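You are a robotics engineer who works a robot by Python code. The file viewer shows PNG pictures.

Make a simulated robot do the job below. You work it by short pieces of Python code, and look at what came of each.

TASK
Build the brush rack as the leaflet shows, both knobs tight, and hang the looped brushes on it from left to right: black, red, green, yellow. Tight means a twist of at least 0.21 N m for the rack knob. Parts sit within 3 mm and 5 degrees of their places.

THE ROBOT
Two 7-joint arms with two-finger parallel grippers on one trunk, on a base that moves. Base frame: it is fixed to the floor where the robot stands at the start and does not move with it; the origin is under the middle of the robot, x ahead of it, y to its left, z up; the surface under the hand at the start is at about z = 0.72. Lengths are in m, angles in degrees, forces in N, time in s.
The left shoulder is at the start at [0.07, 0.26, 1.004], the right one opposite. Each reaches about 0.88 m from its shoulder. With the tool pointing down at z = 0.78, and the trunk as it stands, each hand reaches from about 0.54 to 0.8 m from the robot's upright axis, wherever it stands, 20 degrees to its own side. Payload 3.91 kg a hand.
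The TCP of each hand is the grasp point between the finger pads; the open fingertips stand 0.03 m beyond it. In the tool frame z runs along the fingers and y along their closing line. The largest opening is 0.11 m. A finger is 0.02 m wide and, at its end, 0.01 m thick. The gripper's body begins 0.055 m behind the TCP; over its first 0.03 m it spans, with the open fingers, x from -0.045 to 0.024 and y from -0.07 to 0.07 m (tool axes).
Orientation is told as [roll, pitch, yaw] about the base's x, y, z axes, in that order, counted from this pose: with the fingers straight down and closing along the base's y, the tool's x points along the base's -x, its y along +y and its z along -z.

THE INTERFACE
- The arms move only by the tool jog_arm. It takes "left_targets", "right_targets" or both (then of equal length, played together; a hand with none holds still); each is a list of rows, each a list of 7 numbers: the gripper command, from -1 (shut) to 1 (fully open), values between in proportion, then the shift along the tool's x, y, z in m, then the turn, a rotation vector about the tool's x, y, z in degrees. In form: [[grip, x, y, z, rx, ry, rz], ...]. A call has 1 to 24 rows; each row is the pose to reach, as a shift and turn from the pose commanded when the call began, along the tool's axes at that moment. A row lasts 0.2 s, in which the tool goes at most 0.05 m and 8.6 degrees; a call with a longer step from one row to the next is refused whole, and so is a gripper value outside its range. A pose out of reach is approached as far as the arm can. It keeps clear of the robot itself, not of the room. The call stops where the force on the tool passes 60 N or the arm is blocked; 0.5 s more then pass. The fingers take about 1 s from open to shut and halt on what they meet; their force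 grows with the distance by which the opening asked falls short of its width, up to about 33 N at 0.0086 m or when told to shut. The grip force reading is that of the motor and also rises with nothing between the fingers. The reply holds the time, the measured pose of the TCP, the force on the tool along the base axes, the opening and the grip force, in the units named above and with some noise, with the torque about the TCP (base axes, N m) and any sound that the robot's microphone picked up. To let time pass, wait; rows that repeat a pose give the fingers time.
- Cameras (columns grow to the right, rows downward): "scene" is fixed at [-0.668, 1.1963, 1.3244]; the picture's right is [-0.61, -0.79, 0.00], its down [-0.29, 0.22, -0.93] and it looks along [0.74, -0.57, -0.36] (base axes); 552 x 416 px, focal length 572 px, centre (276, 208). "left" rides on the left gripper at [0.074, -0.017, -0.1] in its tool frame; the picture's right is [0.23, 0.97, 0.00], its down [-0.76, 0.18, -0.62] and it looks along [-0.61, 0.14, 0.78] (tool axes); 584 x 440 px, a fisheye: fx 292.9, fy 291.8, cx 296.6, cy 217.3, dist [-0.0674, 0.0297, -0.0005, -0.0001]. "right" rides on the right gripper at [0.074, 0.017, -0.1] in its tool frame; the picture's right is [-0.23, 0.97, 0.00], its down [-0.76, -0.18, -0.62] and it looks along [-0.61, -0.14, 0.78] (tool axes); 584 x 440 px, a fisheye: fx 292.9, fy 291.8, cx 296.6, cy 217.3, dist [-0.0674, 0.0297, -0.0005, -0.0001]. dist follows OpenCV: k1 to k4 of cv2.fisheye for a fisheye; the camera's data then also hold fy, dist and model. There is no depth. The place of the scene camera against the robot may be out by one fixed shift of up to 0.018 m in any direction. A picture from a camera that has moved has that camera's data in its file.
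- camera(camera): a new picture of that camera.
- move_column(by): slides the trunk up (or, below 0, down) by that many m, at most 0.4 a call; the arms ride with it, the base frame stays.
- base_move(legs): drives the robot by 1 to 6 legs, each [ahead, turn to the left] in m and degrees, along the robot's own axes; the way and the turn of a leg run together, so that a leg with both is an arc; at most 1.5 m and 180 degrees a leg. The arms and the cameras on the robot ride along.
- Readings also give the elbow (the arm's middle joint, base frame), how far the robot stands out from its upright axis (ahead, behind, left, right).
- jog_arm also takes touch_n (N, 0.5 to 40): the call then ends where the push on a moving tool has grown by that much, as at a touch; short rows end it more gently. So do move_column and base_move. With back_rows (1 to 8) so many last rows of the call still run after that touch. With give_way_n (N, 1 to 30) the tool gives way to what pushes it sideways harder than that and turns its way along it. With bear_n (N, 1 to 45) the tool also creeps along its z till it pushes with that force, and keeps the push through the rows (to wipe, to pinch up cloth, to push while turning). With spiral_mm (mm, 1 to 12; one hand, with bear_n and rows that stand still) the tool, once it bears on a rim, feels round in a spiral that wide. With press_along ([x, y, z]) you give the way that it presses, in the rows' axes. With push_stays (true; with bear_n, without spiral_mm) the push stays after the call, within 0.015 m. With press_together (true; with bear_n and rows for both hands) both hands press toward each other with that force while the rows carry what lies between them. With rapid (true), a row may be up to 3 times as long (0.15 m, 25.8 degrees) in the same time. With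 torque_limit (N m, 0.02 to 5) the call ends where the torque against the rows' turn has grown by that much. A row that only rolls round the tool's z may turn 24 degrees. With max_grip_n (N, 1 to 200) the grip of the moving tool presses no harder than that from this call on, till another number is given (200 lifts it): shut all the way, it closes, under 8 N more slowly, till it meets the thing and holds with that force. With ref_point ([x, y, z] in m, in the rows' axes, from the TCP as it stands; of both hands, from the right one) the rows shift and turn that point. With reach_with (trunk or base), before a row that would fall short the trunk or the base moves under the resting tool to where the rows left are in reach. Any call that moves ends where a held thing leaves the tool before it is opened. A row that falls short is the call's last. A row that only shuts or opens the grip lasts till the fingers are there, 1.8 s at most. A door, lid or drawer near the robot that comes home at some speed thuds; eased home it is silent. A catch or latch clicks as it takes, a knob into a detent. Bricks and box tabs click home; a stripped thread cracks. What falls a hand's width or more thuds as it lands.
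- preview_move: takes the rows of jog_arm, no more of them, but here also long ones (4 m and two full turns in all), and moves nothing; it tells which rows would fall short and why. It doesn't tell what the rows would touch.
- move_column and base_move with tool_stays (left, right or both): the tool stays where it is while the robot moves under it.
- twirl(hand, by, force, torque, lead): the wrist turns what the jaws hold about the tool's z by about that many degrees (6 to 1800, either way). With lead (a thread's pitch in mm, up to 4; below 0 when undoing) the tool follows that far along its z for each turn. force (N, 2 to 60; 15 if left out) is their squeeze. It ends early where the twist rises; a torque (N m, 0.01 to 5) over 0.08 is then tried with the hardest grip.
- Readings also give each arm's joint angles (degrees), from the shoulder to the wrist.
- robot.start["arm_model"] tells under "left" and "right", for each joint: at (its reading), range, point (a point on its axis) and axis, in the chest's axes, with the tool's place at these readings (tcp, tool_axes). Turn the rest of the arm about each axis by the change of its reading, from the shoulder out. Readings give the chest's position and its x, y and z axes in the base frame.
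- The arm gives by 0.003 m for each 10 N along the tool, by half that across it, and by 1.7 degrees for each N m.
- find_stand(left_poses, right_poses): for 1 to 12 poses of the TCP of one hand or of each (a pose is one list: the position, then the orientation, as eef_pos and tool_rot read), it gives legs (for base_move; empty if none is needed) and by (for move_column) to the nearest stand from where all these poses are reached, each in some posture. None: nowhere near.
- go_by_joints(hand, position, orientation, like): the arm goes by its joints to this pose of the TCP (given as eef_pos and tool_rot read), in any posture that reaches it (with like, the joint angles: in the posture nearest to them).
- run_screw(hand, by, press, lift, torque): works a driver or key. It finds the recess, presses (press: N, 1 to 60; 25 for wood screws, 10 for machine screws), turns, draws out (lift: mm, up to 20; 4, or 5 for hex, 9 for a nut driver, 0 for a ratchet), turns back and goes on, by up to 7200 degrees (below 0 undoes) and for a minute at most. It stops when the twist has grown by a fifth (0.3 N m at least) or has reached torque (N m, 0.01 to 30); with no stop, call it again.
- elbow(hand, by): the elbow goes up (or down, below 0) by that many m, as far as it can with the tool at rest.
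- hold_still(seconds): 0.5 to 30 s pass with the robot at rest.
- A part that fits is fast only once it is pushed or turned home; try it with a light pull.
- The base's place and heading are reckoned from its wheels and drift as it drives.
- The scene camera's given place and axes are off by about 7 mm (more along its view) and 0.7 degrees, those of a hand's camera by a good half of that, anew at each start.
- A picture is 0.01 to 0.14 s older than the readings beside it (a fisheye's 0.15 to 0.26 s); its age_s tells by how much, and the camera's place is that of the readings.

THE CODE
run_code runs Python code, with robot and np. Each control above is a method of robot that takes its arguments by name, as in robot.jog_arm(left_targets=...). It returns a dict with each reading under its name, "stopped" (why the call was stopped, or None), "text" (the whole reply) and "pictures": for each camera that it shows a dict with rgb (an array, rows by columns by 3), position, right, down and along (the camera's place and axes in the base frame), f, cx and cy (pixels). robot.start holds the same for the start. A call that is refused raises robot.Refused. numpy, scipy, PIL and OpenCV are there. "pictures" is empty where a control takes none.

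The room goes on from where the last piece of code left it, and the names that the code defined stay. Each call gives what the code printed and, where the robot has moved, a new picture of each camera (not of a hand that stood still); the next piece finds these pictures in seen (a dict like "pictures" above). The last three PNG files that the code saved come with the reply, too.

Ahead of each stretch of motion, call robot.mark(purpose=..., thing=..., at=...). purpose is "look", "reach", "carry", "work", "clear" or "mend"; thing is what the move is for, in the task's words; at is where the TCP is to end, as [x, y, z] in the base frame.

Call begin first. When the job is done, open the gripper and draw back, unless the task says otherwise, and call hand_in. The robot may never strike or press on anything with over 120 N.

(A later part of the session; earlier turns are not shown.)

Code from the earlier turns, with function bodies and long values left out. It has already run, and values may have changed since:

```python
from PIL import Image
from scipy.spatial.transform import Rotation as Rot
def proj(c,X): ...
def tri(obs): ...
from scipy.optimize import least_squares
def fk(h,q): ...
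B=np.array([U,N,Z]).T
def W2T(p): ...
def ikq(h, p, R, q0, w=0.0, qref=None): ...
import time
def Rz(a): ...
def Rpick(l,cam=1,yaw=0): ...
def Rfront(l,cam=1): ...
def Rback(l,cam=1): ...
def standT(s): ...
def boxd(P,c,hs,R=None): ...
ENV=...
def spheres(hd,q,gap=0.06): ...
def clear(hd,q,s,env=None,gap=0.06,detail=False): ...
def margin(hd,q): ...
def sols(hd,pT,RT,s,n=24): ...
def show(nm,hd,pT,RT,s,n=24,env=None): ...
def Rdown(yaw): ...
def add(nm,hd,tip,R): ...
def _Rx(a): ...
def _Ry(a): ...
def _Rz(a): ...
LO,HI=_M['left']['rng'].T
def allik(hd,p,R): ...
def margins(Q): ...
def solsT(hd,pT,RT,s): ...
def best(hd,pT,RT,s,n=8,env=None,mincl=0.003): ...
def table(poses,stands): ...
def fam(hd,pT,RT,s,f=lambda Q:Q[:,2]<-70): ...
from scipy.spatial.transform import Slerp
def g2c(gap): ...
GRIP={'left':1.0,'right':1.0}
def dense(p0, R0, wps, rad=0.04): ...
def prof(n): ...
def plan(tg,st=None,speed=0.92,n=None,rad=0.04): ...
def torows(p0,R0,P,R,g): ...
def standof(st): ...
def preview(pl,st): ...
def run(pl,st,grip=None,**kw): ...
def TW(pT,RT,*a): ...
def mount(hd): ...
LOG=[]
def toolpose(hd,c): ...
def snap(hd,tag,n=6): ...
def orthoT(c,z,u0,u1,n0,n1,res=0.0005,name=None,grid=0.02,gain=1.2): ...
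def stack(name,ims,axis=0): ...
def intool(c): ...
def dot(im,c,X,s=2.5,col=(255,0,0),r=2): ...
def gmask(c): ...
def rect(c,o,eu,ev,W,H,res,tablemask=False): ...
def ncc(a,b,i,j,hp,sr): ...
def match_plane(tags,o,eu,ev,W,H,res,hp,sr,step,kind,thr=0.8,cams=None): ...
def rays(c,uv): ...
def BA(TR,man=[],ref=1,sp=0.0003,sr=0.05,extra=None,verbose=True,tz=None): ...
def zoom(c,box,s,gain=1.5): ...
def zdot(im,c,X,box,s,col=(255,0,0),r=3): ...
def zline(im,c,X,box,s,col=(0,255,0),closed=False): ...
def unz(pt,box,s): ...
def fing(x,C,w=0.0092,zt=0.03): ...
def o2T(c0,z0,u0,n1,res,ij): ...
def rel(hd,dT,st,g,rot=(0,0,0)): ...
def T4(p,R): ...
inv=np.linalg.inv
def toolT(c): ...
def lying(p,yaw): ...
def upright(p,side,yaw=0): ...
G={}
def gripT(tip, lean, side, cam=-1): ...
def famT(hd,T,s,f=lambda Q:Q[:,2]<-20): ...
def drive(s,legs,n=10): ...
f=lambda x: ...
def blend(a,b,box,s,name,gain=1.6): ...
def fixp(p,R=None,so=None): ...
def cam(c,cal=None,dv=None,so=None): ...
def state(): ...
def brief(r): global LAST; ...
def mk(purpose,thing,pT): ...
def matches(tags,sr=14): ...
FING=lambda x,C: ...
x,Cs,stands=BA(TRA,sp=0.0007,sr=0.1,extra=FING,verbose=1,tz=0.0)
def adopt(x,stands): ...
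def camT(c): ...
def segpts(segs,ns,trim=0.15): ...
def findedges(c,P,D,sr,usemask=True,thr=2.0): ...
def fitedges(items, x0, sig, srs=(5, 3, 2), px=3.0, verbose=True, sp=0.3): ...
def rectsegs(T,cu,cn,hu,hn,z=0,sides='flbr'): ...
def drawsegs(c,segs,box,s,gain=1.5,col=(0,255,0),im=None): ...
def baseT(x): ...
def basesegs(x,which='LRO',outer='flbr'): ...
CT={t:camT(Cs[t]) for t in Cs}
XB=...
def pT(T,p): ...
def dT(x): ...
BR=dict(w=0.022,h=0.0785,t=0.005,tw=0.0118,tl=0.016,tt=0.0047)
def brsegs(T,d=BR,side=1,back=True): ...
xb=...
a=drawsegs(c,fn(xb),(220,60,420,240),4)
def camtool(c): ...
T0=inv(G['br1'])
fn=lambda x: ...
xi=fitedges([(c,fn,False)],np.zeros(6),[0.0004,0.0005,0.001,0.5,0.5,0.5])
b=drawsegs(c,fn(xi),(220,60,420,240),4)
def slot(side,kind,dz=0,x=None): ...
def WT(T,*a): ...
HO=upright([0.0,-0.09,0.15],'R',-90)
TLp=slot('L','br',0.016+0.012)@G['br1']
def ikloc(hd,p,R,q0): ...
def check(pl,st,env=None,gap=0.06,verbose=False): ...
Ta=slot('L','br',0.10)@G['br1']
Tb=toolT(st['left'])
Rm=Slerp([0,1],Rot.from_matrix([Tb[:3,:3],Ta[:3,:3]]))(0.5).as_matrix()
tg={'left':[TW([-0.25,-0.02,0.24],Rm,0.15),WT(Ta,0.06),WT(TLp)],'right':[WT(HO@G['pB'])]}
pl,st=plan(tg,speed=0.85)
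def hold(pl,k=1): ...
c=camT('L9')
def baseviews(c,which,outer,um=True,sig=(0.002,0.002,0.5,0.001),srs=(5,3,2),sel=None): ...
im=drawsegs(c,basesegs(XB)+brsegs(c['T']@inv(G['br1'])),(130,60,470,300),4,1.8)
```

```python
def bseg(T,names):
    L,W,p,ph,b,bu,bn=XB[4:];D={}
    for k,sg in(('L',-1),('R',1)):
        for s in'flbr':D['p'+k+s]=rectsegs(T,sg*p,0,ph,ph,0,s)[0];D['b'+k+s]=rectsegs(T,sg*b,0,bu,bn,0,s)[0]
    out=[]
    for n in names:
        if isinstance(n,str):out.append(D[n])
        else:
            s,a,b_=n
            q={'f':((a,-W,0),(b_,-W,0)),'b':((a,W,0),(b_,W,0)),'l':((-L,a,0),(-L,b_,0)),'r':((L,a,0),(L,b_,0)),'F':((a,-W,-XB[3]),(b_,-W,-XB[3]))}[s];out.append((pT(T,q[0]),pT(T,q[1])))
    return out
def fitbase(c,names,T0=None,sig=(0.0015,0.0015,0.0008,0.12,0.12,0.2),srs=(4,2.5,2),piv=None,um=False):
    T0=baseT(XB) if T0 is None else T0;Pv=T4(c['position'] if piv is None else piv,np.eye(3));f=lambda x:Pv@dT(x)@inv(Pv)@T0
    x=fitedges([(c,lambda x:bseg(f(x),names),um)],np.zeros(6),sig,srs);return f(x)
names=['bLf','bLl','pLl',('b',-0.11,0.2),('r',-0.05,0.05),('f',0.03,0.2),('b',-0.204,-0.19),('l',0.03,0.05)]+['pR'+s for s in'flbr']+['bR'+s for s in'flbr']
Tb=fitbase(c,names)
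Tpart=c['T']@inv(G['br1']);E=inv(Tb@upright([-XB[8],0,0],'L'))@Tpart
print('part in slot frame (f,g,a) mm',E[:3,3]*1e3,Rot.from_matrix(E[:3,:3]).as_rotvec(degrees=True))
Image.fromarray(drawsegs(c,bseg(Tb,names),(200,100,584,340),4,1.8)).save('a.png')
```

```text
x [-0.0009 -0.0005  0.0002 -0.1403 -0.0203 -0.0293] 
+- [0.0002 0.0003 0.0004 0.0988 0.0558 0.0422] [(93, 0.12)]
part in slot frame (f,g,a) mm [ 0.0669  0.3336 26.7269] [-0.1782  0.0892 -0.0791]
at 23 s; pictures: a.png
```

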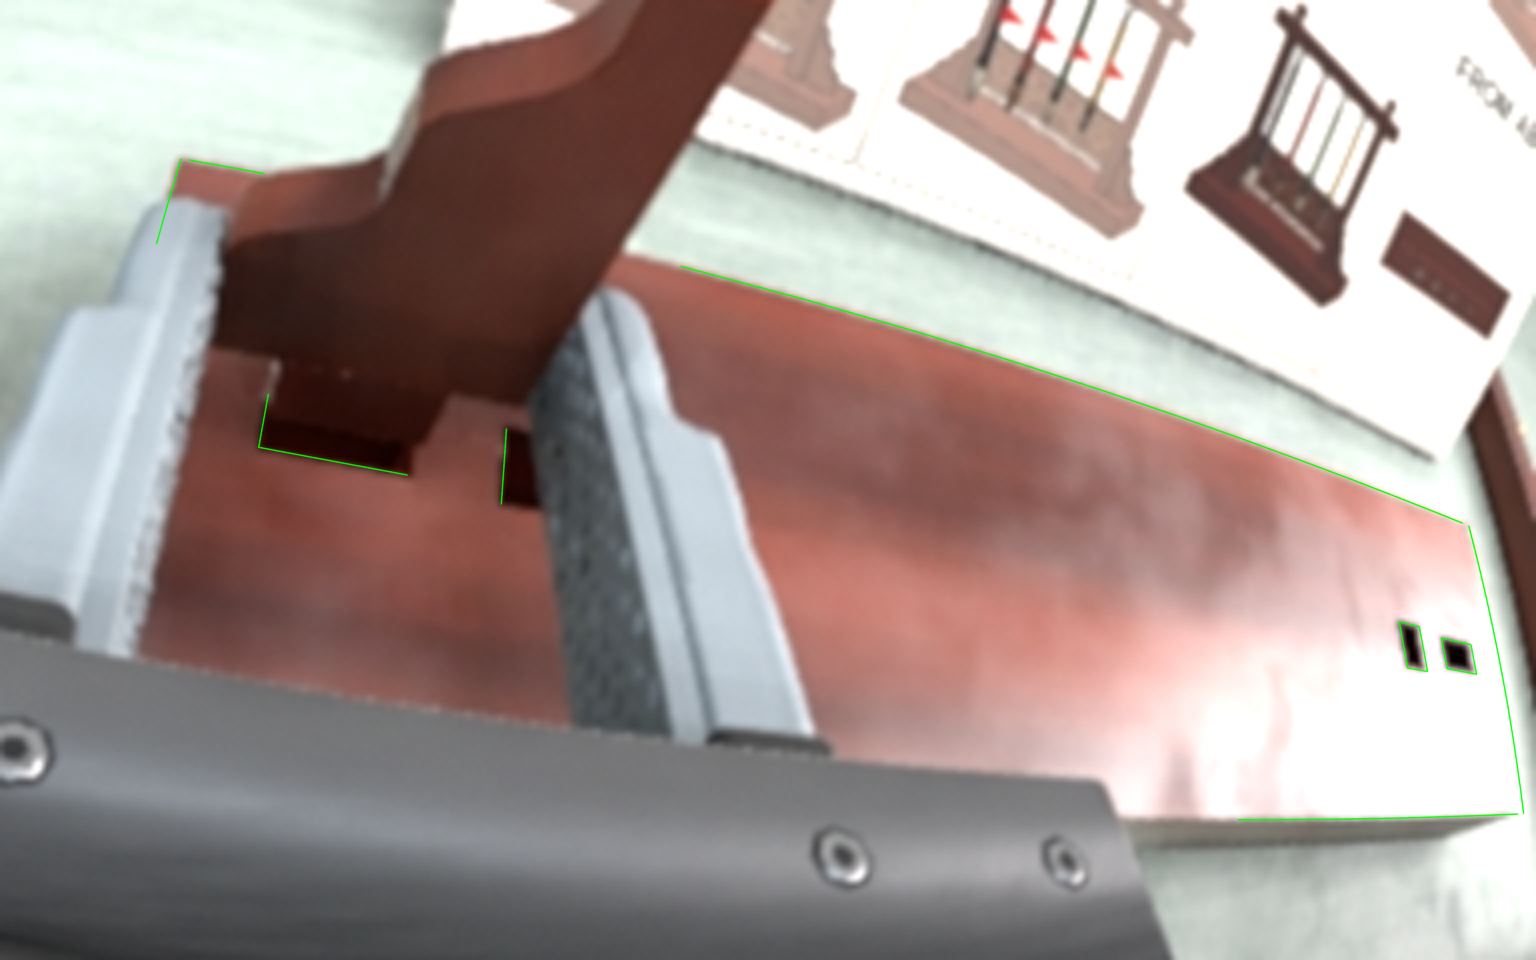

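```python
def tr(x=0,y=0,z=0):return T4([x,y,z],np.eye(3))
def rowsT(T0,Ts,g):
    g=np.full(len(Ts),g) if np.isscalar(g) else g
    return torows(T0[:3,3],T0[:3,:3],[T[:3,3] for T in Ts],[T[:3,:3] for T in Ts],g)
def nowT(hd):
    p,R=fixp(*toolpose(hd,robot.camera(camera=hd)['pictures'][hd]));return T4(W2T(p),B.T@R)
def jog(hd,Ts,g=None,T0=None,**kw):
    T0=nowT(hd) if T0 is None else T0;g=GRIP[hd] if g is None else g
    r=robot.jog_arm(**{hd+'_targets':rowsT(T0,Ts,g)},**kw);GRIP[hd]=float(np.atleast_1d(g)[-1]);brief(r);return r
def rep(hd,Tslot,Gk):
    E=inv(Tslot)@nowT(hd)@inv(Gk);print('  part in slot (f,g,a) mm',(E[:3,3]*1e3).round(2),'deg',Rot.from_matrix(E[:3,:3]).as_rotvec(degrees=True).round(2));return E
SL=Tb@upright([-XB[8],0,0],'L')
mk('work','left bracket into its mortise',(SL@G['br1'])[:3,3])
r=jog('left',[SL@tr(0,0,a*1e-3)@G['br1'] for a in(23,19.5,17.5,16,14.5,13,11,8.5,6,3.5,1.5,0,-1)],touch_n=5)
rep('left',SL,G['br1']);snap('left','L10')
```

```text
t=25.8 stopped=None
  L T[-0.1743 -0.0225  0.0575] gap 0.0427 gf 32.9 F[ 0.2 -0.9 -0.5] M[-0.01 -0.03  0.03] q[  94.    7. -147.  109.  -46.  -76.   12.]
  R T[ 0.0204 -0.0907  0.2614] gap 0.0211 gf 33.2 F[-0.3 -0.7 -1.6] M[-0.04 -0.03  0.01] q[  73.   39.  -91.  103.    1.   26. -107.] 
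  chest z 1.125 []
  part in slot (f,g,a) mm [-1.54  0.83 -1.58] deg [ 0.25  0.   -0.04]
at 26 s; pictures: scene, left
```

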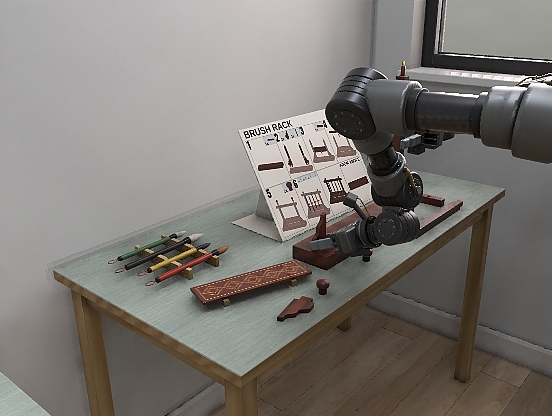

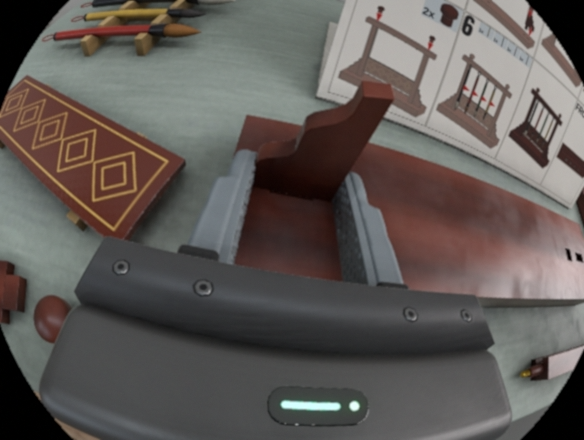

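```python
c=camT('L10')
names=[('b',-0.11,0.18),('f',0.04,0.19),('b',-0.204,-0.18),('l',0.025,0.05)]+['pR'+s for s in'flbr']+['bR'+s for s in'flb']
Tb2=fitbase(c,names,Tb)
E=inv(Tb2@upright([-XB[8],0,0],'L'))@c['T']@inv(G['br1']);print(E[:3,3]*1e3,Rot.from_matrix(E[:3,:3]).as_rotvec(degrees=True))
print('eef vs cam',LOG[-6:])
a=drawsegs(c,bseg(Tb2,names+['bLf']),(220,60,420,240),4,2.2);b=zoom(c,(220,60,420,240),4,3.0);stack('a.png',[a,b],1)
```

```text
x [ 0.0007  0.     -0.0013 -0.0757  0.0718  0.1642] 
+- [0.0004 0.0005 0.0004 0.1065 0.0803 0.0835] [(66, 0.07)]
[-1.6536  0.5689 -0.1309] [ 0.3221  0.0772 -0.2071]
eef vs cam [('right', array([ 0.0018, -0.0007, -0.0005]), array([ 0.0368,  0.0646, -0.2513])), ('left', array([ 0.0009, -0.0026,  0.0007]), array([0.1364, 0.0643, 0.0943])), ('right', array([ 0.0004,  0.0002, -0.0003]), array([-0.0648, -0.0547, -0.0845])), ('left', array([-0.0007, -0.    ,  0.0008]), array([-0.0015,  0.0125,  0.1178])), ('right', array([ 0.0013, -0.0009,  0.0005]), array([ 0.1487,  0.0266, -0.1084])), ('left', array([ 0.0018, -0.001 , -0.0003]), array([-0.1288,  0.0991,  0.186 ]))]
at 26 s; pictures: a.png
```

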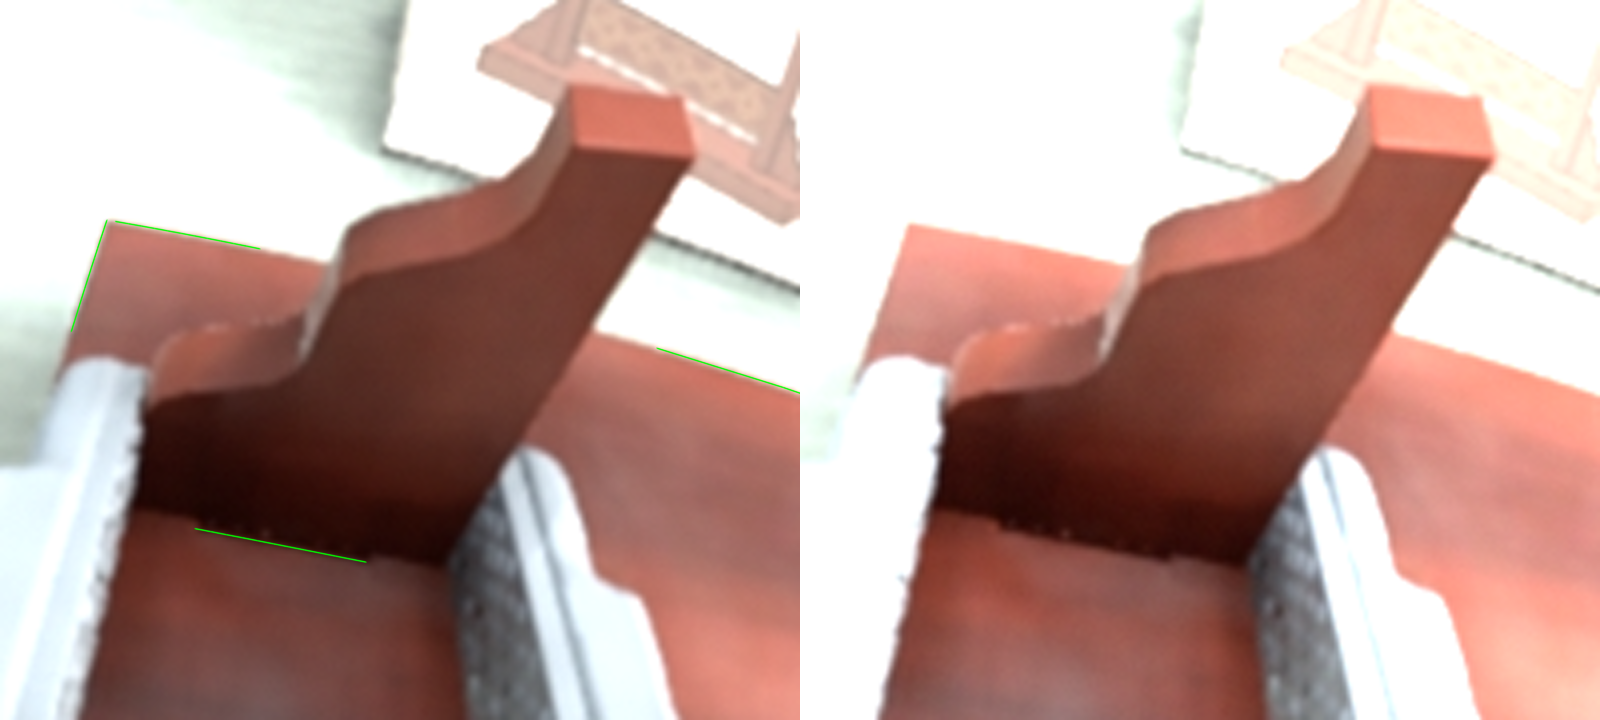

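```python
T0=nowT('left')
r=jog('left',[tr(0,0,-0.0012*k)@T0 for k in range(1,6)],T0=T0,touch_n=9)
rep('left',SL,G['br1']);snap('left','L11');c=camT('L11')
Tb2=fitbase(c,names,Tb)
E=inv(Tb2@upright([-XB[8],0,0],'L'))@c['T']@inv(G['br1']);print(E[:3,3]*1e3,Rot.from_matrix(E[:3,:3]).as_rotvec(degrees=True))
a=drawsegs(c,brsegs(c['T']@inv(G['br1'])),(220,60,420,240),4,2.2);b=zoom(c,(220,60,420,240),4,3.0);stack('a.png',[a,b],1)
```

```text
t=27.4 stopped=stopped in row 5 (left hand): the force on the tool changed by as much as was asked; the commanded pose now lies on the row's line, as far along as the tool got
  L T[-0.1738 -0.0218  0.0551] gap 0.0427 gf 32.5 F[-1.1 -1.   3.1] M[0.02 0.06 0.03] q[  94.    8. -147.  108.  -46.  -77.   12.]
  R T[ 0.0206 -0.0911  0.2616] gap 0.0211 gf 33.1 F[ 1.  -0.4 -1. ] M[-0.03 -0.02  0.  ] q[  73.   39.  -91.  103.    1.   26. -107.] 
  chest z 1.124 []
  part in slot (f,g,a) mm [-1.16  0.34 -1.4 ] deg [ 0.18  0.73 -0.25]
x [-0.0001 -0.0004 -0.0003 -0.0259  0.0258  0.0071] 
+- [0.0004 0.0005 0.0004 0.1057 0.0795 0.0853] [(69, 0.06)]
[-1.5954  0.4821 -1.0777] [ 0.208   0.7537 -0.2589]
at 27 s; pictures: scene, right, a.png
```

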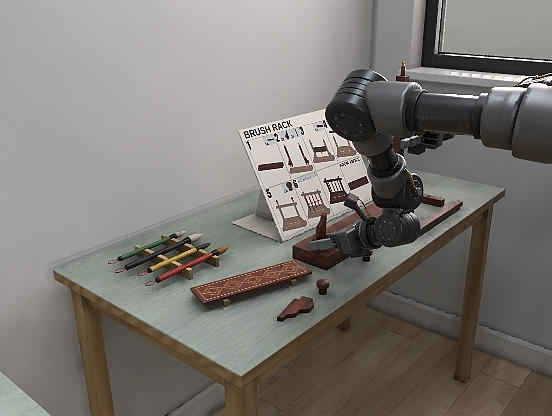

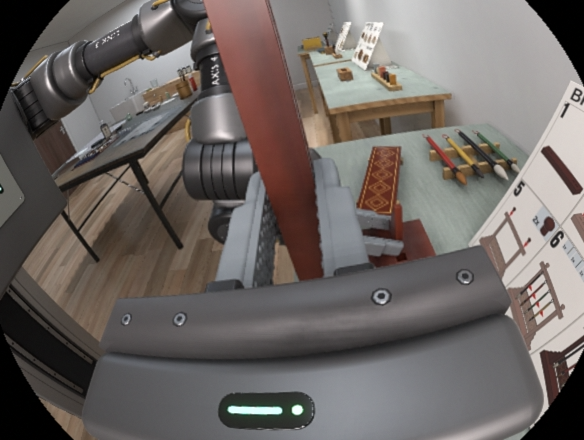

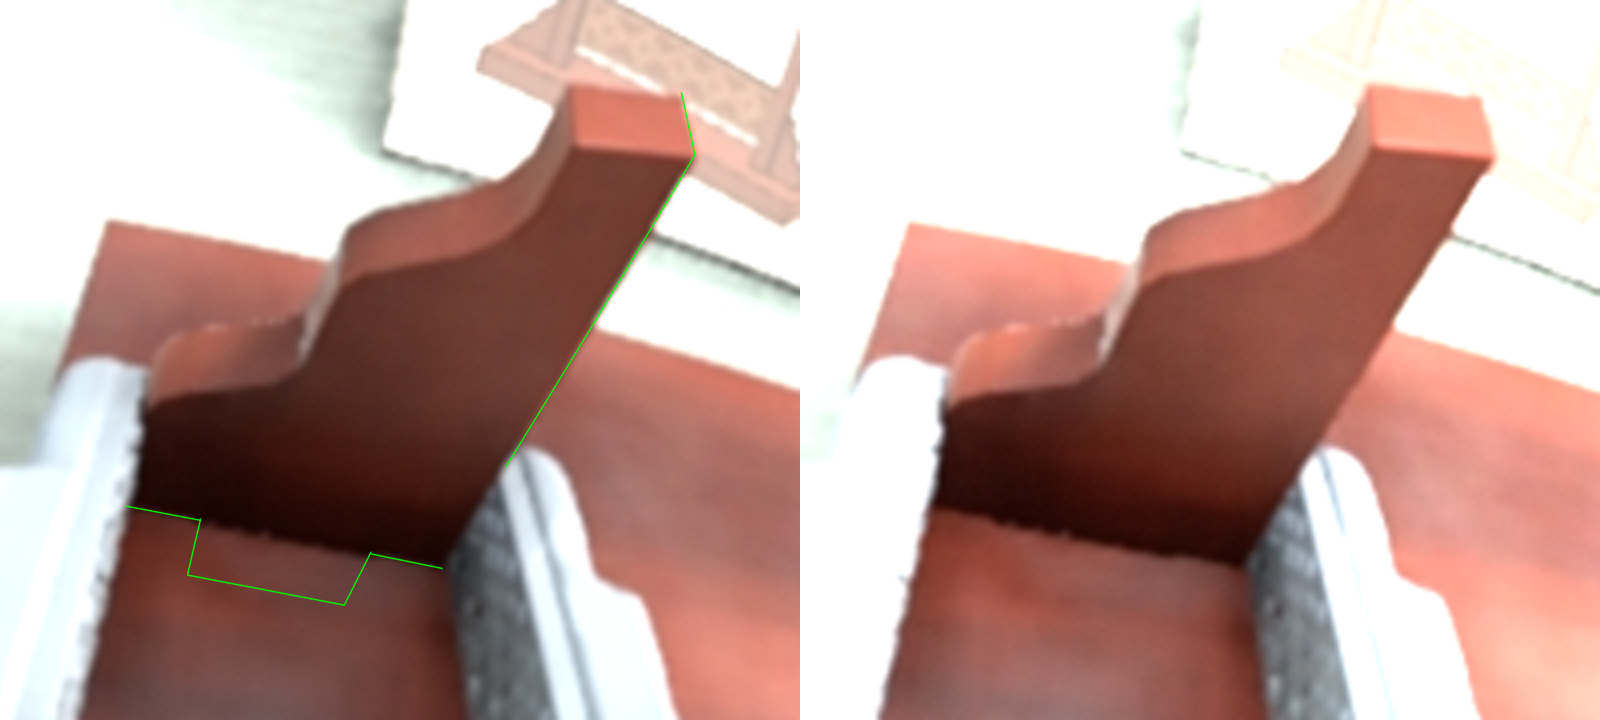

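```python
BR.update(w=0.022,tw=0.0117,tl=0.016)
ENV['brL']=(pT(baseT(XB),(-0.17,0,0.04)),(0.022,0.005,0.04),Rz(XB[2]))
T0=nowT('left');HO=nowT('right')@inv(G['pB']);print(HO)
TLg=HO@G['pB_L'];TLpre=TLg@tr(0,0,-0.05)
st=state()
Ta=tr(0,0,0.012)@T0@tr(0,0,-0.04)
Rm=Slerp([0,1],Rot.from_matrix([T0[:3,:3],TLpre[:3,:3]]))(0.5).as_matrix()
tg={'left':[WT(Ta,0.02),TW([-0.14,-0.085,0.185],Rm,0.1),WT(TLpre)]}
pl,st=plan(tg,st,speed=0.9);check(pl,st,verbose=False);preview(pl,st)
P,R=pl['left'];pl2={'left':(np.r_[[st['left']['p']],P,P[-1:]],np.r_[[st['left']['R']],R,R[-1:]])}
g=np.full(len(P)+2,g2c(0.058));g[7:]=g2c(0.046)
mk('clear','left bracket',Ta[:3,3])
r=robot.jog_arm(left_targets=[[g2c(0.058),0,0,0,0,0,0]]);brief(r);GRIP['left']=g2c(0.058)
mk('reach','post in the right hand (hand-over)',TLg[:3,3])
r=run(hold(pl),st,grip={'left':g[1:]})
snap('left','L12');snap('right','R12')
```

```text
[[ 1.      0.0001  0.0017  0.0028]
 [-0.0001  1.      0.0006 -0.0897]
 [-0.0017 -0.0006  1.      0.1498]
 [ 0.      0.      0.      1.    ]]
left rows 15 min margin 0 max step 43 clear 0.018 knob2/23 row 0 bad [3, 4, 5, 6, 7, 8, 9, 10, 11, 12, 13, 14] end q [ 110.  -14. -147.  144.  -84. -115.   37.]
left hand would fall short: row 4, 5, 6, 7, 8, 9, 10, 11, 12, 13, 14, 15 (row 4: joint 3, 5 at its end (1 is at the shoulder); short by 0.017 m and 7.0 degrees; another posture of the arm reaches the last pose; with reach_with the robot looks for a place from which the rows are in reach)
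t=28.2 stopped=None
  L T[-0.1736 -0.0232  0.0552] gap 0.0576 gf 0.1 F[-0.8 -0.4  1.9] M[ 0.03  0.07 -0.01] q[  93.    9. -145.  108.  -48.  -77.   12.]
  R T[ 0.0209 -0.0907  0.2614] gap 0.0211 gf 32.7 F[ 0.6  0.9 -0.3] M[0. 0. 0.] q[  73.   39.  -91.  103.    1.   26. -107.] 
  chest z 1.125 []
t=29.6 stopped=None
  L T[-0.1651 -0.0659  0.1055] gap 0.0576 gf 0.1 F[ 0.   0.1 -0.6] M[ 0.01 -0.    0.  ] q[  97.    3. -147.  122.  -79.  -82.   46.]
  R T[ 0.0207 -0.0907  0.2614] gap 0.0211 gf 32.7 F[ 0.8 -0.6 -1. ] M[ 0.01 -0.01  0.01] q[  73.   38.  -92.  102.    1.   26. -107.] 
  chest z 1.127 ['left hand out of reach, approached as far as the arm can: row 4 (row 4: joint 3 at its end (1 is at the shoulder); short by 0.018 m and 8.0 degrees)']
at 30 s; pictures: scene, right, left
```

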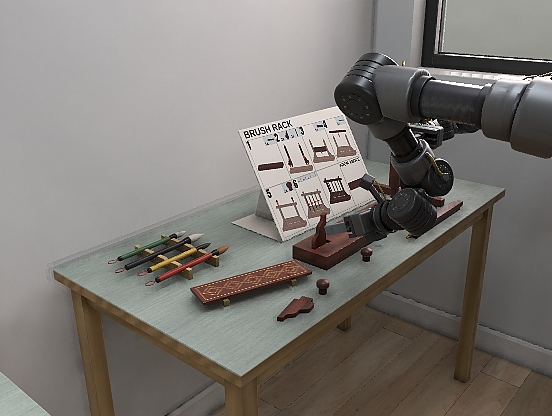

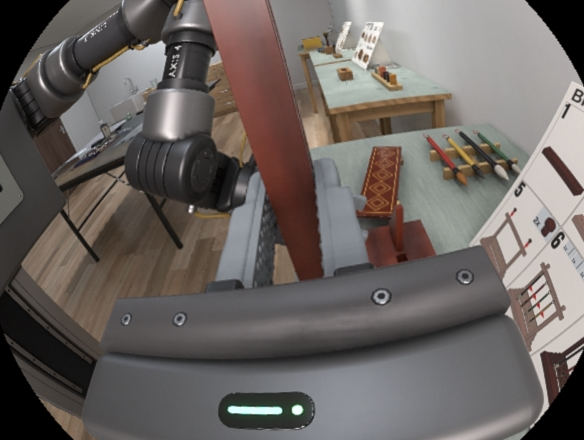

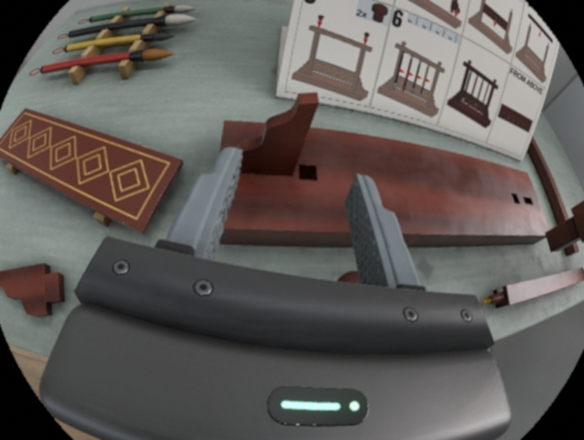

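```python
st=state();s=standof(st);print(s)
def fkT(hd,q,s):
    t,Rs=standT(s);p,R,_,_=fk(hd,q);return T4(t+Rs@p,Rs@R)
ENV['rpost']=(pT(HO,(0,0,0.12)),(0.011,0.011,0.15),HO[:3,:3])
def tips(T,gap=0.06):return np.array([pT(T,(x,y*(gap/2+0.005),z)) for x in(-0.01,0.01) for y in(-1,1) for z in(0.03,0)])
def envd(P,env=None):
    o={k:boxd(P,*v).min() for k,v in (env or ENV).items()};k=min(o,key=o.get);return o[k],k
def jpath(hd,q0,q1,s,n=12,verbose=True,env=None,extra=None):
    w=9,
    for t in np.linspace(0,1,n):
        q=q0+(q1-q0)*t;T=fkT(hd,q,s);c=clear(hd,q,s,env);d=envd(tips(T) if extra is None else np.r_[tips(T),[pT(T,e) for e in extra]],env)
        if verbose:print('  ',T[:3,3].round(3),'z',T[:3,2].round(2),'x',T[:3,0].round(2),'%.3f %s %d'%c,'tips %.3f %s'%d)
        w=min(w,c[:2],d)
    return w
Q=solsT('left',TLpre[:3,3],TLpre[:3,:3],s);q0=st['left']['q']
o=np.argsort(Q[:,2]);print(Q[o[::max(1,len(o)//14)]].round(0))
cost=np.abs(Q-q0).max(1)+0.3*np.linalg.norm(Q-q0,axis=1)-2*np.minimum(margins(Q),25);q1=Q[cost.argmin()];print(q1)
print(jpath('left',q0,q1,s))
```

```text
(np.float64(-0.0005167896508366049), np.float64(-0.6149170110083942), np.float64(-0.6148558444213332), np.float64(1.1274000000000002))
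[[ 112.   30. -146.  106.   23.   21.  -92.]
 [ 109.   33. -141.  106.   17.   21.  -94.]
 [ 107.   35. -135.  107.   11.   22.  -96.]
 [ 104.   37. -128.  107.    5.   22.  -98.]
 [ 100.   39. -122.  107.   -1.   22. -100.]
 [  97.   41. -115.  107.   -7.   22. -102.]
 [  92.   42. -107.  107.  -13.   22. -104.]
 [  88.   43. -100.  106.  -19.   21. -106.]
 [  83.   43.  -92.  106.  -25.   21. -108.]
 [  80.   43.  -86.  106.  -30.   20. -110.]
 [  79.   43.  -84.  106.  -31.   20. -110.]
 [  74.   42.  -77.  106.  -37.   19. -112.]
 [  70.   41.  -69.  105.  -43.   18. -114.]
 [  69.   41.  -67.  105.  -45.   18. -114.]
 [  65.   39.  -61.  105.  -50.   16. -116.]
 [  62.   37.  -54.  104.  -55.   15. -118.]
 [  61.   37.  -53.  104.  -56.   15. -118.]
 [  57.   34.  -45.  103.  -63.   13. -120.]
 [  57.   34.  -45.  103.  -64.   12. -120.]
 [  54.   31.  -37.  102.  -71.   10. -122.]
 [  54.   30.  -37.  102.  -71.   10. -122.]
 [  51.   27.  -30.  101.  -78.    7. -124.]
 [  51.   26.  -28.  101.  -79.    7. -124.]
 [  50.   24.  -24.  100.  -83.    5. -125.]]
[ 100.3145   39.2582 -121.6453  106.7538   -0.6746   21.9076 -100.    ]
   [-0.164 -0.064  0.106] z [ 0.15  0.89 -0.42] x [0.07 0.42 0.91] 0.069 knob2 23 tips 0.026 brL
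   [-0.187 -0.065  0.086] z [ 0.02  0.85 -0.52] x [0.12 0.51 0.85] 0.056 knob2 23 tips 0.026 base
   [-0.2   -0.071  0.066] z [-0.06  0.77 -0.63] x [0.16 0.63 0.76] 0.052 knob2 23 tips 0.009 base
   [-0.201 -0.08   0.049] z [-0.08  0.67 -0.74] x [0.19 0.74 0.65] 0.042 knob2 28 tips 0.009 base
   [-0.191 -0.09   0.037] z [-0.04  0.55 -0.83] x [0.23 0.82 0.53] 0.035 knob2 28 tips 0.001 table
   [-0.173 -0.098  0.033] z [ 0.06  0.44 -0.9 ] x [0.3  0.85 0.43] 0.035 knob2 28 tips -0.001 table
   [-0.148 -0.103  0.04 ] z [ 0.19  0.33 -0.92] x [0.39 0.84 0.38] 0.047 knob2 28 tips -0.004 knob2
   [-0.121 -0.104  0.058] z [ 0.36  0.24 -0.9 ] x [0.49 0.77 0.4 ] 0.061 knob2 27 tips 0.009 knob2
   [-0.096 -0.101  0.088] z [ 0.52  0.17 -0.83] x [0.57 0.66 0.49] 0.058 brL 13 tips 0.018 knob2
   [-0.076 -0.097  0.128] z [ 0.68  0.11 -0.72] x [0.6  0.49 0.64] 0.070 brL 27 tips 0.032 rpost
   [-0.064 -0.092  0.176] z [ 0.81  0.06 -0.58] x [0.55 0.27 0.79] 0.074 brL 11 tips 0.029 rpost
   [-0.063 -0.09   0.229] z [ 0.91 -0.   -0.42] x [0.42 0.   0.91] 0.088 rpost 27 tips 0.034 rpost
(np.float64(-0.0042095138419060586), 'knob2')
at 30 s; pictures: none, as the robot has not moved
```

```python
def pv(pl,st):
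    kw={}
    for hd,(P,R) in pl.items():
        idx=np.unique(np.linspace(0,len(P)-1,min(24,len(P))).round().astype(int))
        kw[hd+'_targets']=torows(st[hd]['p'],st[hd]['R'],P[idx],R[idx],[GRIP[hd]]*len(idx))
    t=robot.preview_move(**kw)['text'];print('preview:',t);return t.strip()=='every row is in reach'
def tipclear(pl,hd,env=None,gap=0.06,extra=None,skip=0):
    P,R=pl[hd];w=[]
    for i in range(skip,len(P)):
        T=T4(W2T(P[i]),B.T@R[i]);pts=tips(T,gap)
        if extra is not None:pts=np.r_[pts,[pT(T,e) for e in extra]]
        w.append((*envd(pts,env),i))
    print('  tips %.3f %s row %d'%min(w))
def Rh(yaw,pitch,roll=0): return Rz(yaw)@Rfront(pitch,-1)@Rz(roll)
for p1,p2 in((45,45),(55,50),(62,55)):
    tg={'left':[TW([-0.175,-0.06,0.165],Rh(-8,p1),0.08),TW([-0.12,-0.075,0.205],Rh(-50,p2),0.1),WT(TLpre)]}
    pl,st=plan(tg,st,speed=0.9);print(p1,p2);check(pl,st);tipclear(pl,'left');pv(pl,st)
```

```text
45 45
left rows 15 min margin 0 max step 133 clear 0.080 knob2/23 row 0 bad [] end q [  70.   41.  -69.  105.  -43.   18. -114.]
  tips 0.026 brL row 0
preview: left hand would fall short: row 1, 2, 3, 4, 5, 6, 7, 8, 9, 10, 11, 12, 13, 14, 15 (row 1: joint 3 at its end (1 is at the shoulder); short by 0.009 m and 3.0 degrees; another posture of the arm reaches the last pose; with reach_with the robot looks for a place from which the rows are in reach)
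55 50
left rows 17 min margin 0 max step 45 clear 0.078 knob2/23 row 0 bad [0] end q [ 103.   38. -126.  107.    4.   22.  -99.]
  tips 0.027 brL row 0
preview: left hand would fall short: row 1, 2, 3, 4, 5, 6, 7, 8, 9, 10, 11, 12, 13, 14, 15, 16, 17 (row 1: joint 3 at its end (1 is at the shoulder); short by 0.006 m and 3.0 degrees; another posture of the arm reaches the last pose; with reach_with the robot looks for a place from which the rows are in reach)
62 55
left rows 18 min margin 0 max step 46 clear 0.077 knob2/23 row 0 bad [0] end q [ 102.   38. -126.  107.    3.   22.  -99.]
  tips 0.027 brL row 0
preview: left hand would fall short: row 1, 2, 3, 4, 5, 6, 7, 8, 9, 10, 11, 12, 13, 14, 15, 16, 17, 18 (row 1: joint 3 at its end (1 is at the shoulder); short by 0.005 m and 3.0 degrees; another posture of the arm reaches the last pose; with reach_with the robot looks for a place from which the rows are in reach)
at 30 s; pictures: scene
```

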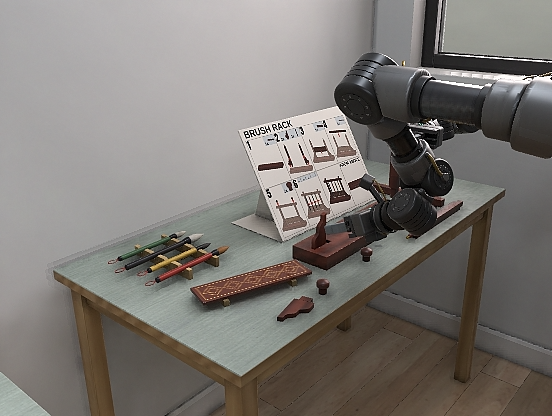

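```python
print(robot.preview_move(left_targets=[[GRIP['left'],0,0,0,0,0,0]])['text'])
from scipy.optimize import minimize
def bez(cp,t):
    from math import comb
    n=len(cp)-1;return sum(np.outer(comb(n,i)*t**i*(1-t)**(n-i),cp[i]) for i in range(n+1))
def optpath(hd,q0,q1,s,env=None,cl=0.04,tcl=0.03,extra=None,n=14,init=None,wl=1.0,mm=8,gap=0.06):
    t=np.linspace(0,1,n);c0=np.array([q0+(q1-q0)/3,q0+2*(q1-q0)/3]) if init is None else np.array(init,float)
    def res(x):
        Q=bez([q0,x[:7],x[7:],q1],t);Ts=[fkT(hd,q,s) for q in Q];r=[]
        for i in range(1,n-1):
            T=Ts[i];pts=tips(T,gap) if extra is None else np.r_[tips(T,gap),[pT(T,e) for e in extra]]
            w=min(1,4*min(t[i],1-t[i])+0.3)
            r+=[300*max(0,cl*w-clear(hd,Q[i],s,env)[0]),400*max(0,tcl*w-envd(pts,env)[0])]
            r+=list(0.5*np.maximum(0,mm*(w-0.3)/0.7-np.minimum(Q[i]-LO,HI-Q[i])))
        P=np.array([T[:3,3] for T in Ts]);R=Rot.from_matrix([T[:3,:3] for T in Ts])
        return np.r_[r,wl*np.diff(P,axis=0).ravel()/0.03,(R[:-1].inv()*R[1:]).as_rotvec(degrees=True).ravel()/12,np.diff(Q,axis=0).ravel()/25]
    so=least_squares(res,c0.ravel(),x_scale=10,diff_step=None,max_nfev=40);return [q0,so.x[:7],so.x[7:],q1]
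def fromjoints(hd,cp,s,st,Tend=None,k=16):
    t=np.linspace(0,1,k+1);Ts=[fkT(hd,q,s) for q in bez(cp,t)];E0=inv(Ts[0])@toolT(st[hd]);E1=np.eye(4) if Tend is None else inv(Ts[-1])@Tend;out=[]
    for ti,T in list(zip(t,Ts))[1:]:
        E=T4(E0[:3,3]*(1-ti)+E1[:3,3]*ti,Slerp([0,1],Rot.from_matrix([E0[:3,:3],E1[:3,:3]]))(ti).as_matrix());out.append(WT(T@E,0.02))
    return out
t0=time.time();cp=optpath('left',q0,q1,s);print(time.time()-t0,np.round(cp))
for q in bez(cp,np.linspace(0,1,10)):T=fkT('left',q,s);print(q.round(0),T[:3,3].round(3),T[:3,2].round(2))
pl,st=plan({'left':fromjoints('left',cp,s,st,TLpre)},st,speed=0.9);check(pl,st,verbose=True);tipclear(pl,'left');pv(pl,st)
```

```text
every row is in reach
11.000346660614014 [[  97.    3. -147.  122.  -79.  -82.   46.]
 [ 110.   16. -123.  134.  -55.  -63.  -10.]
 [  83.   51.  -68.  126.  -68.  -25.  -81.]
 [ 100.   39. -122.  107.   -1.   22. -100.]]
[  97.    3. -147.  122.  -79.  -82.   46.] [-0.164 -0.064  0.106] [ 0.15  0.89 -0.42]
[ 100.    8. -138.  125.  -72.  -75.   27.] [-0.149 -0.071  0.124] [ 0.13  0.86 -0.49]
[ 101.   14. -128.  127.  -67.  -66.    7.] [-0.131 -0.077  0.139] [ 0.15  0.81 -0.57]
[ 100.   21. -118.  128.  -63.  -57.  -13.] [-0.116 -0.082  0.154] [ 0.2   0.74 -0.65]
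[  98.   27. -109.  127.  -58.  -46.  -32.] [-0.107 -0.083  0.17 ] [ 0.28  0.65 -0.71]
[  96.   33. -102.  125.  -53.  -34.  -50.] [-0.101 -0.084  0.184] [ 0.39  0.54 -0.74]
[ 95.  38. -99. 122. -45. -22. -66.] [-0.093 -0.085  0.198] [ 0.52  0.42 -0.74]
[  94.   41. -100.  118.  -35.   -8.  -80.] [-0.081 -0.086  0.211] [ 0.68  0.29 -0.68]
[  96.   42. -108.  113.  -20.    7.  -92.] [-0.067 -0.087  0.223] [ 0.81  0.15 -0.56]
[ 100.   39. -122.  107.   -1.   22. -100.] [-0.063 -0.09   0.229] [ 0.91 -0.   -0.42]
    0 [  99.    3. -145.  124.  -78.  -77.   42.] 0.081 knob2 23
    1 [ 107.    2. -146.  127.  -58.  -70.   22.] 0.086 rpost 25
    2 [ 111.    7. -142.  128.  -45.  -61.    1.] 0.075 rpost 25
    3 [ 114.   12. -139.  128.  -38.  -53.  -15.] 0.070 rpost 25
    4 [ 115.   17. -136.  127.  -32.  -45.  -30.] 0.070 rpost 25
    5 [ 116.   22. -135.  126.  -27.  -36.  -42.] 0.073 rpost 25
    6 [ 116.   26. -134.  125.  -23.  -28.  -52.] 0.077 rpost 25
    7 [ 115.   30. -133.  123.  -19.  -20.  -61.] 0.080 rpost 28
    8 [ 114.   32. -132.  120.  -14.  -13.  -69.] 0.081 rpost 28
    9 [ 113.   34. -131.  118.  -10.   -6.  -76.] 0.081 rpost 28
    10 [ 111.   36. -130.  116.   -6.    1.  -82.] 0.081 rpost 28
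    11 [ 108.   36. -129.  113.   -2.    8.  -88.] 0.081 rpost 28
    12 [ 106.   37. -128.  110.    1.   14.  -93.] 0.083 rpost 28
    13 [ 104.   37. -128.  108.    4.   19.  -96.] 0.086 rpost 28
    14 [ 103.   37. -128.  107.    5.   22.  -98.] 0.087 rpost 27
left rows 15 min margin 1 max step 21 clear 0.070 rpost/25 row 4 bad [] end q [ 103.   37. -128.  107.    5.   22.  -98.]
  tips 0.026 rpost row 11
preview: every row is in reach
at 30 s; pictures: scene
```

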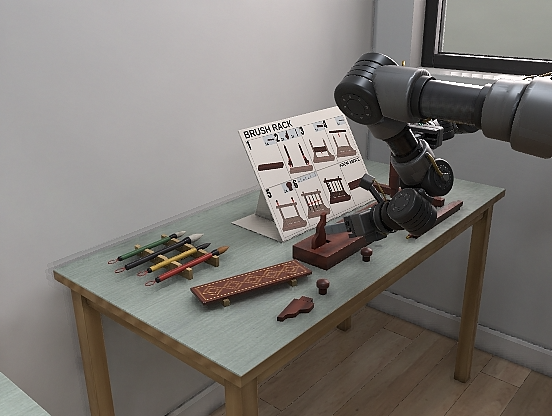

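```python
mk('reach','post in the right hand (hand-over)',TLg[:3,3])
r=run(hold(pl),st,grip={'left':g2c(0.046)})
snap('left','L13');snap('right','R13')
print(inv(TLpre)@nowT('left'))
PO=dict(w=0.011,h=0.235,tw=0.0067,tl=0.026)
def postsegs(T,side,a0=0.0,a1=0.2,d=PO,tenon=True):
    f=side*d['w'];w=d['w'];tw=d['tw'];tl=d['tl'];ft=side*tw
    s=[((f,w,a0),(f,w,a1)),((f,-w,a0),(f,-w,a1))]
    if tenon:s+=[((f,w,0),(f,tw,0)),((f,-w,0),(f,-tw,0)),((ft,tw,-0.006),(ft,tw,-tl)),((ft,-tw,-0.006),(ft,-tw,-tl)),((ft,tw,-tl),(ft,-tw,-tl))]
    return [(pT(T,a),pT(T,b)) for a,b in s]
HO=camT('R13')['T']@inv(G['pB']);c=camT('L13')
Image.fromarray(drawsegs(c,postsegs(HO,-1),(180,0,460,300),4,1.8)).save('a.png')
```

```text
t=33.0 stopped=None
  L T[-0.064  -0.0896  0.2298] gap 0.0458 gf 0.1 F[-0.1 -0.4 -0.2] M[ 0.02 -0.   -0.01] q[  97.   40. -115.  106.   -6.   23. -101.]
  R T[ 0.0203 -0.0907  0.2615] gap 0.0211 gf 32.8 F[ 0.   0.5 -2.3] M[-0.02  0.    0.04] q[  73.   39.  -91.  103.    1.   26. -107.] 
  chest z 1.122 []
[[ 1.      0.0023  0.0035 -0.0001]
 [-0.0023  1.      0.0041 -0.0008]
 [-0.0035 -0.0041  1.     -0.0024]
 [ 0.      0.      0.      1.    ]]
at 33 s; pictures: scene, right, left, a.png
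```

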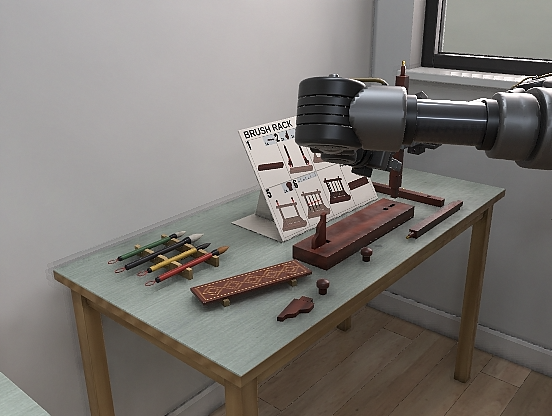

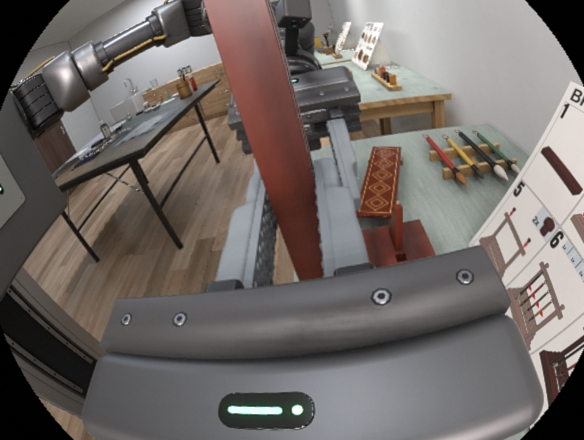

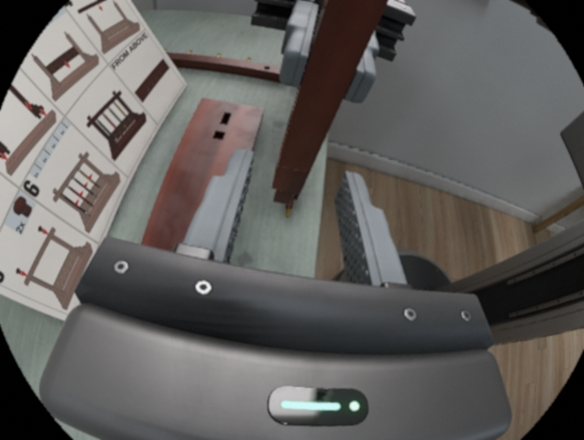

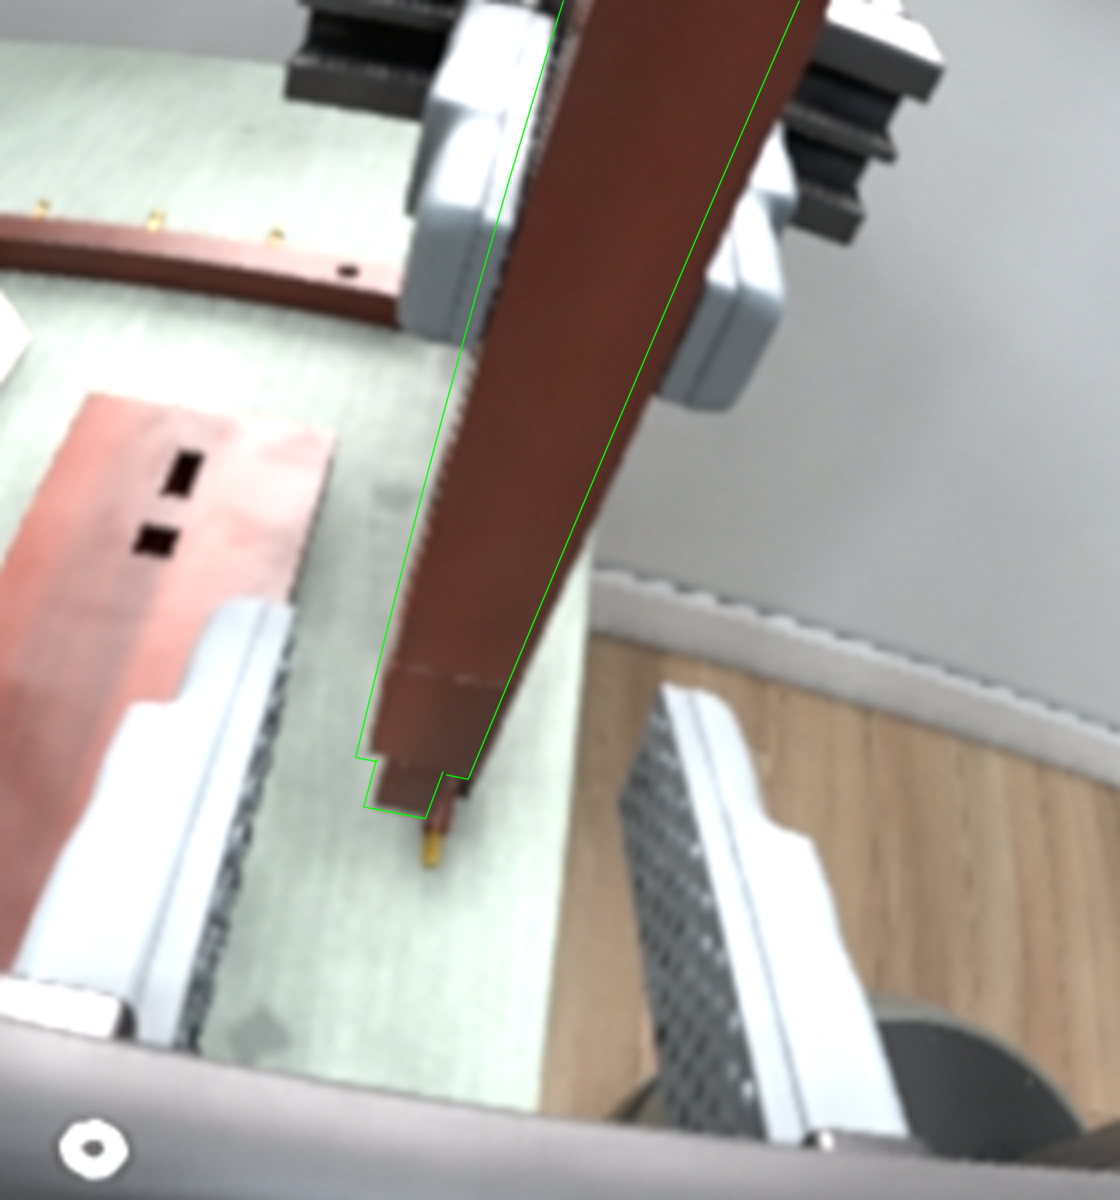

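```python
T0=HO@tr(0,-0.003,0)
def fn(x):
    T=T0@dT(x);s=postsegs(T,-1,0.035,0.165);return [s[0],s[1],s[2],s[4],s[6],(pT(T,(-0.011,0.011,0.002)),pT(T,(-0.011,0.011,0.028))),(pT(T,(-0.011,0.009,0.03)),pT(T,(-0.011,-0.009,0.03)))]
xi=fitedges([(c,fn,False)],np.zeros(6),[0.0015,0.003,0.0015,0.4,0.4,0.2],srs=(3,2,1.5));HOl=T0@dT(xi)
Image.fromarray(drawsegs(c,fn(xi),(220,0,420,240),5,2.5)).save('a.png')
print(inv(HOl@G['pB_L'])@c['T'])
```

```text
x [ 0.0008  0.0011 -0.0003  0.3653 -0.3156 -0.0198] 
+- [0.0004 0.0001 0.0007 0.0636 0.1685 0.1972] [(42, 0.09)]
[[ 1.      0.0081 -0.0026  0.0008]
 [-0.008   0.9999  0.0062 -0.0028]
 [ 0.0026 -0.0062  1.     -0.0528]
 [ 0.      0.      0.      1.    ]]
at 33 s; pictures: a.png
```

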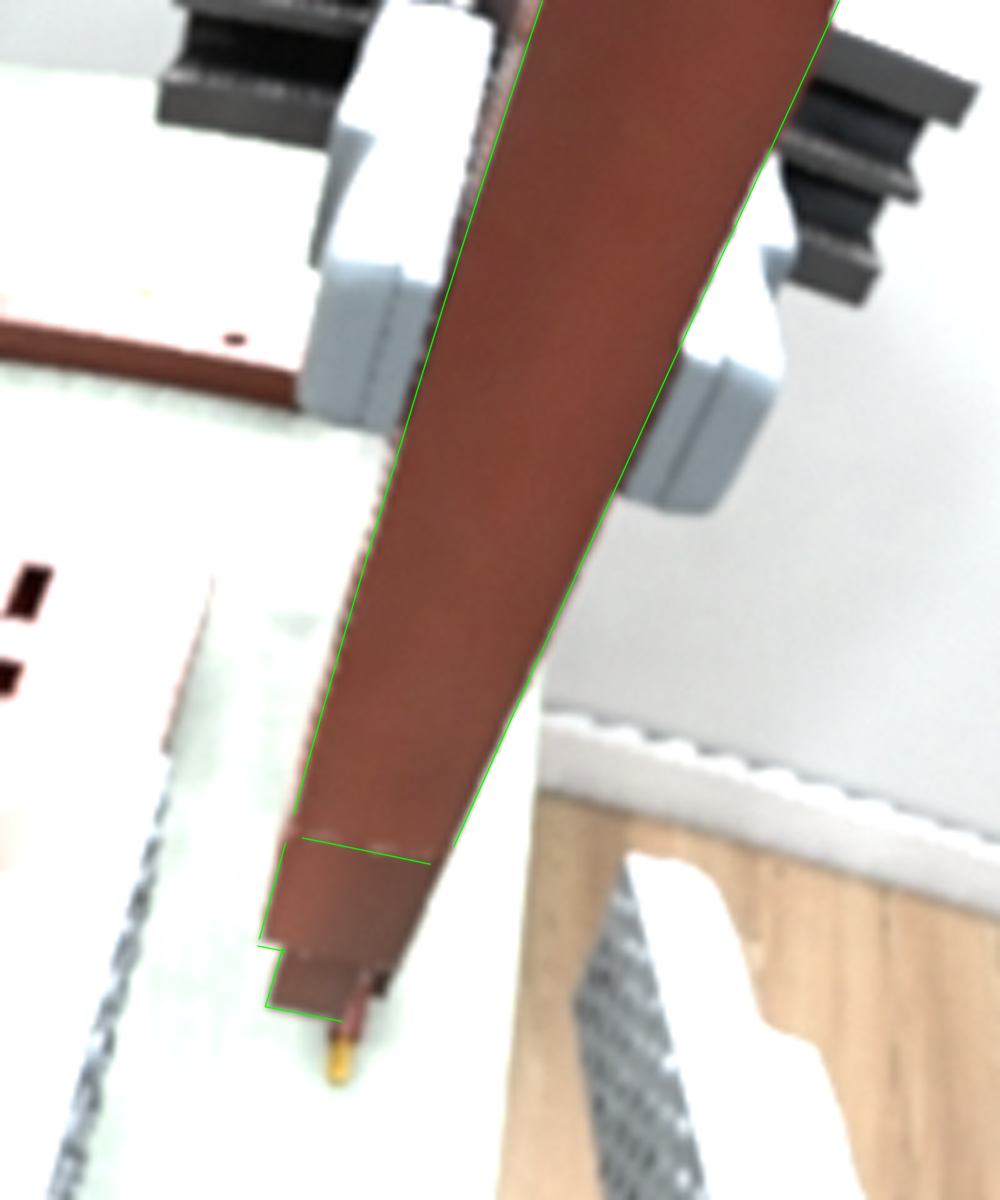

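```python
G['pB_L']=gripT([0.010,0,0.045],25,-1);TLg=HOl@G['pB_L']
st=state();pl,st=plan({'left':[WT(TLg@tr(0,0,-0.03),0.01),WT(TLg)]},st,n=4)
if pv(pl,st):
    r=run(hold(pl),st,grip={'left':[GRIP['left']]*4+[-1]})
    snap('left','L14');snap('right','R14')
```

```text
preview: every row is in reach
t=35.2 stopped=None
  L T[-0.0137 -0.0913  0.2064] gap 0.0217 gf 32.4 F[-0.1  2.1  0.5] M[-0.1   0.05  0.04] q[  93.   34. -113.  105.   -5.   16. -102.]
  R T[ 0.0203 -0.0914  0.2616] gap 0.0211 gf 32.8 F[-0.1 -1.9 -0.1] M[-0.03 -0.01  0.03] q[  73.   39.  -91.  103.    1.   26. -107.] 
  chest z 1.122 []
at 35 s; pictures: scene, right, left
```

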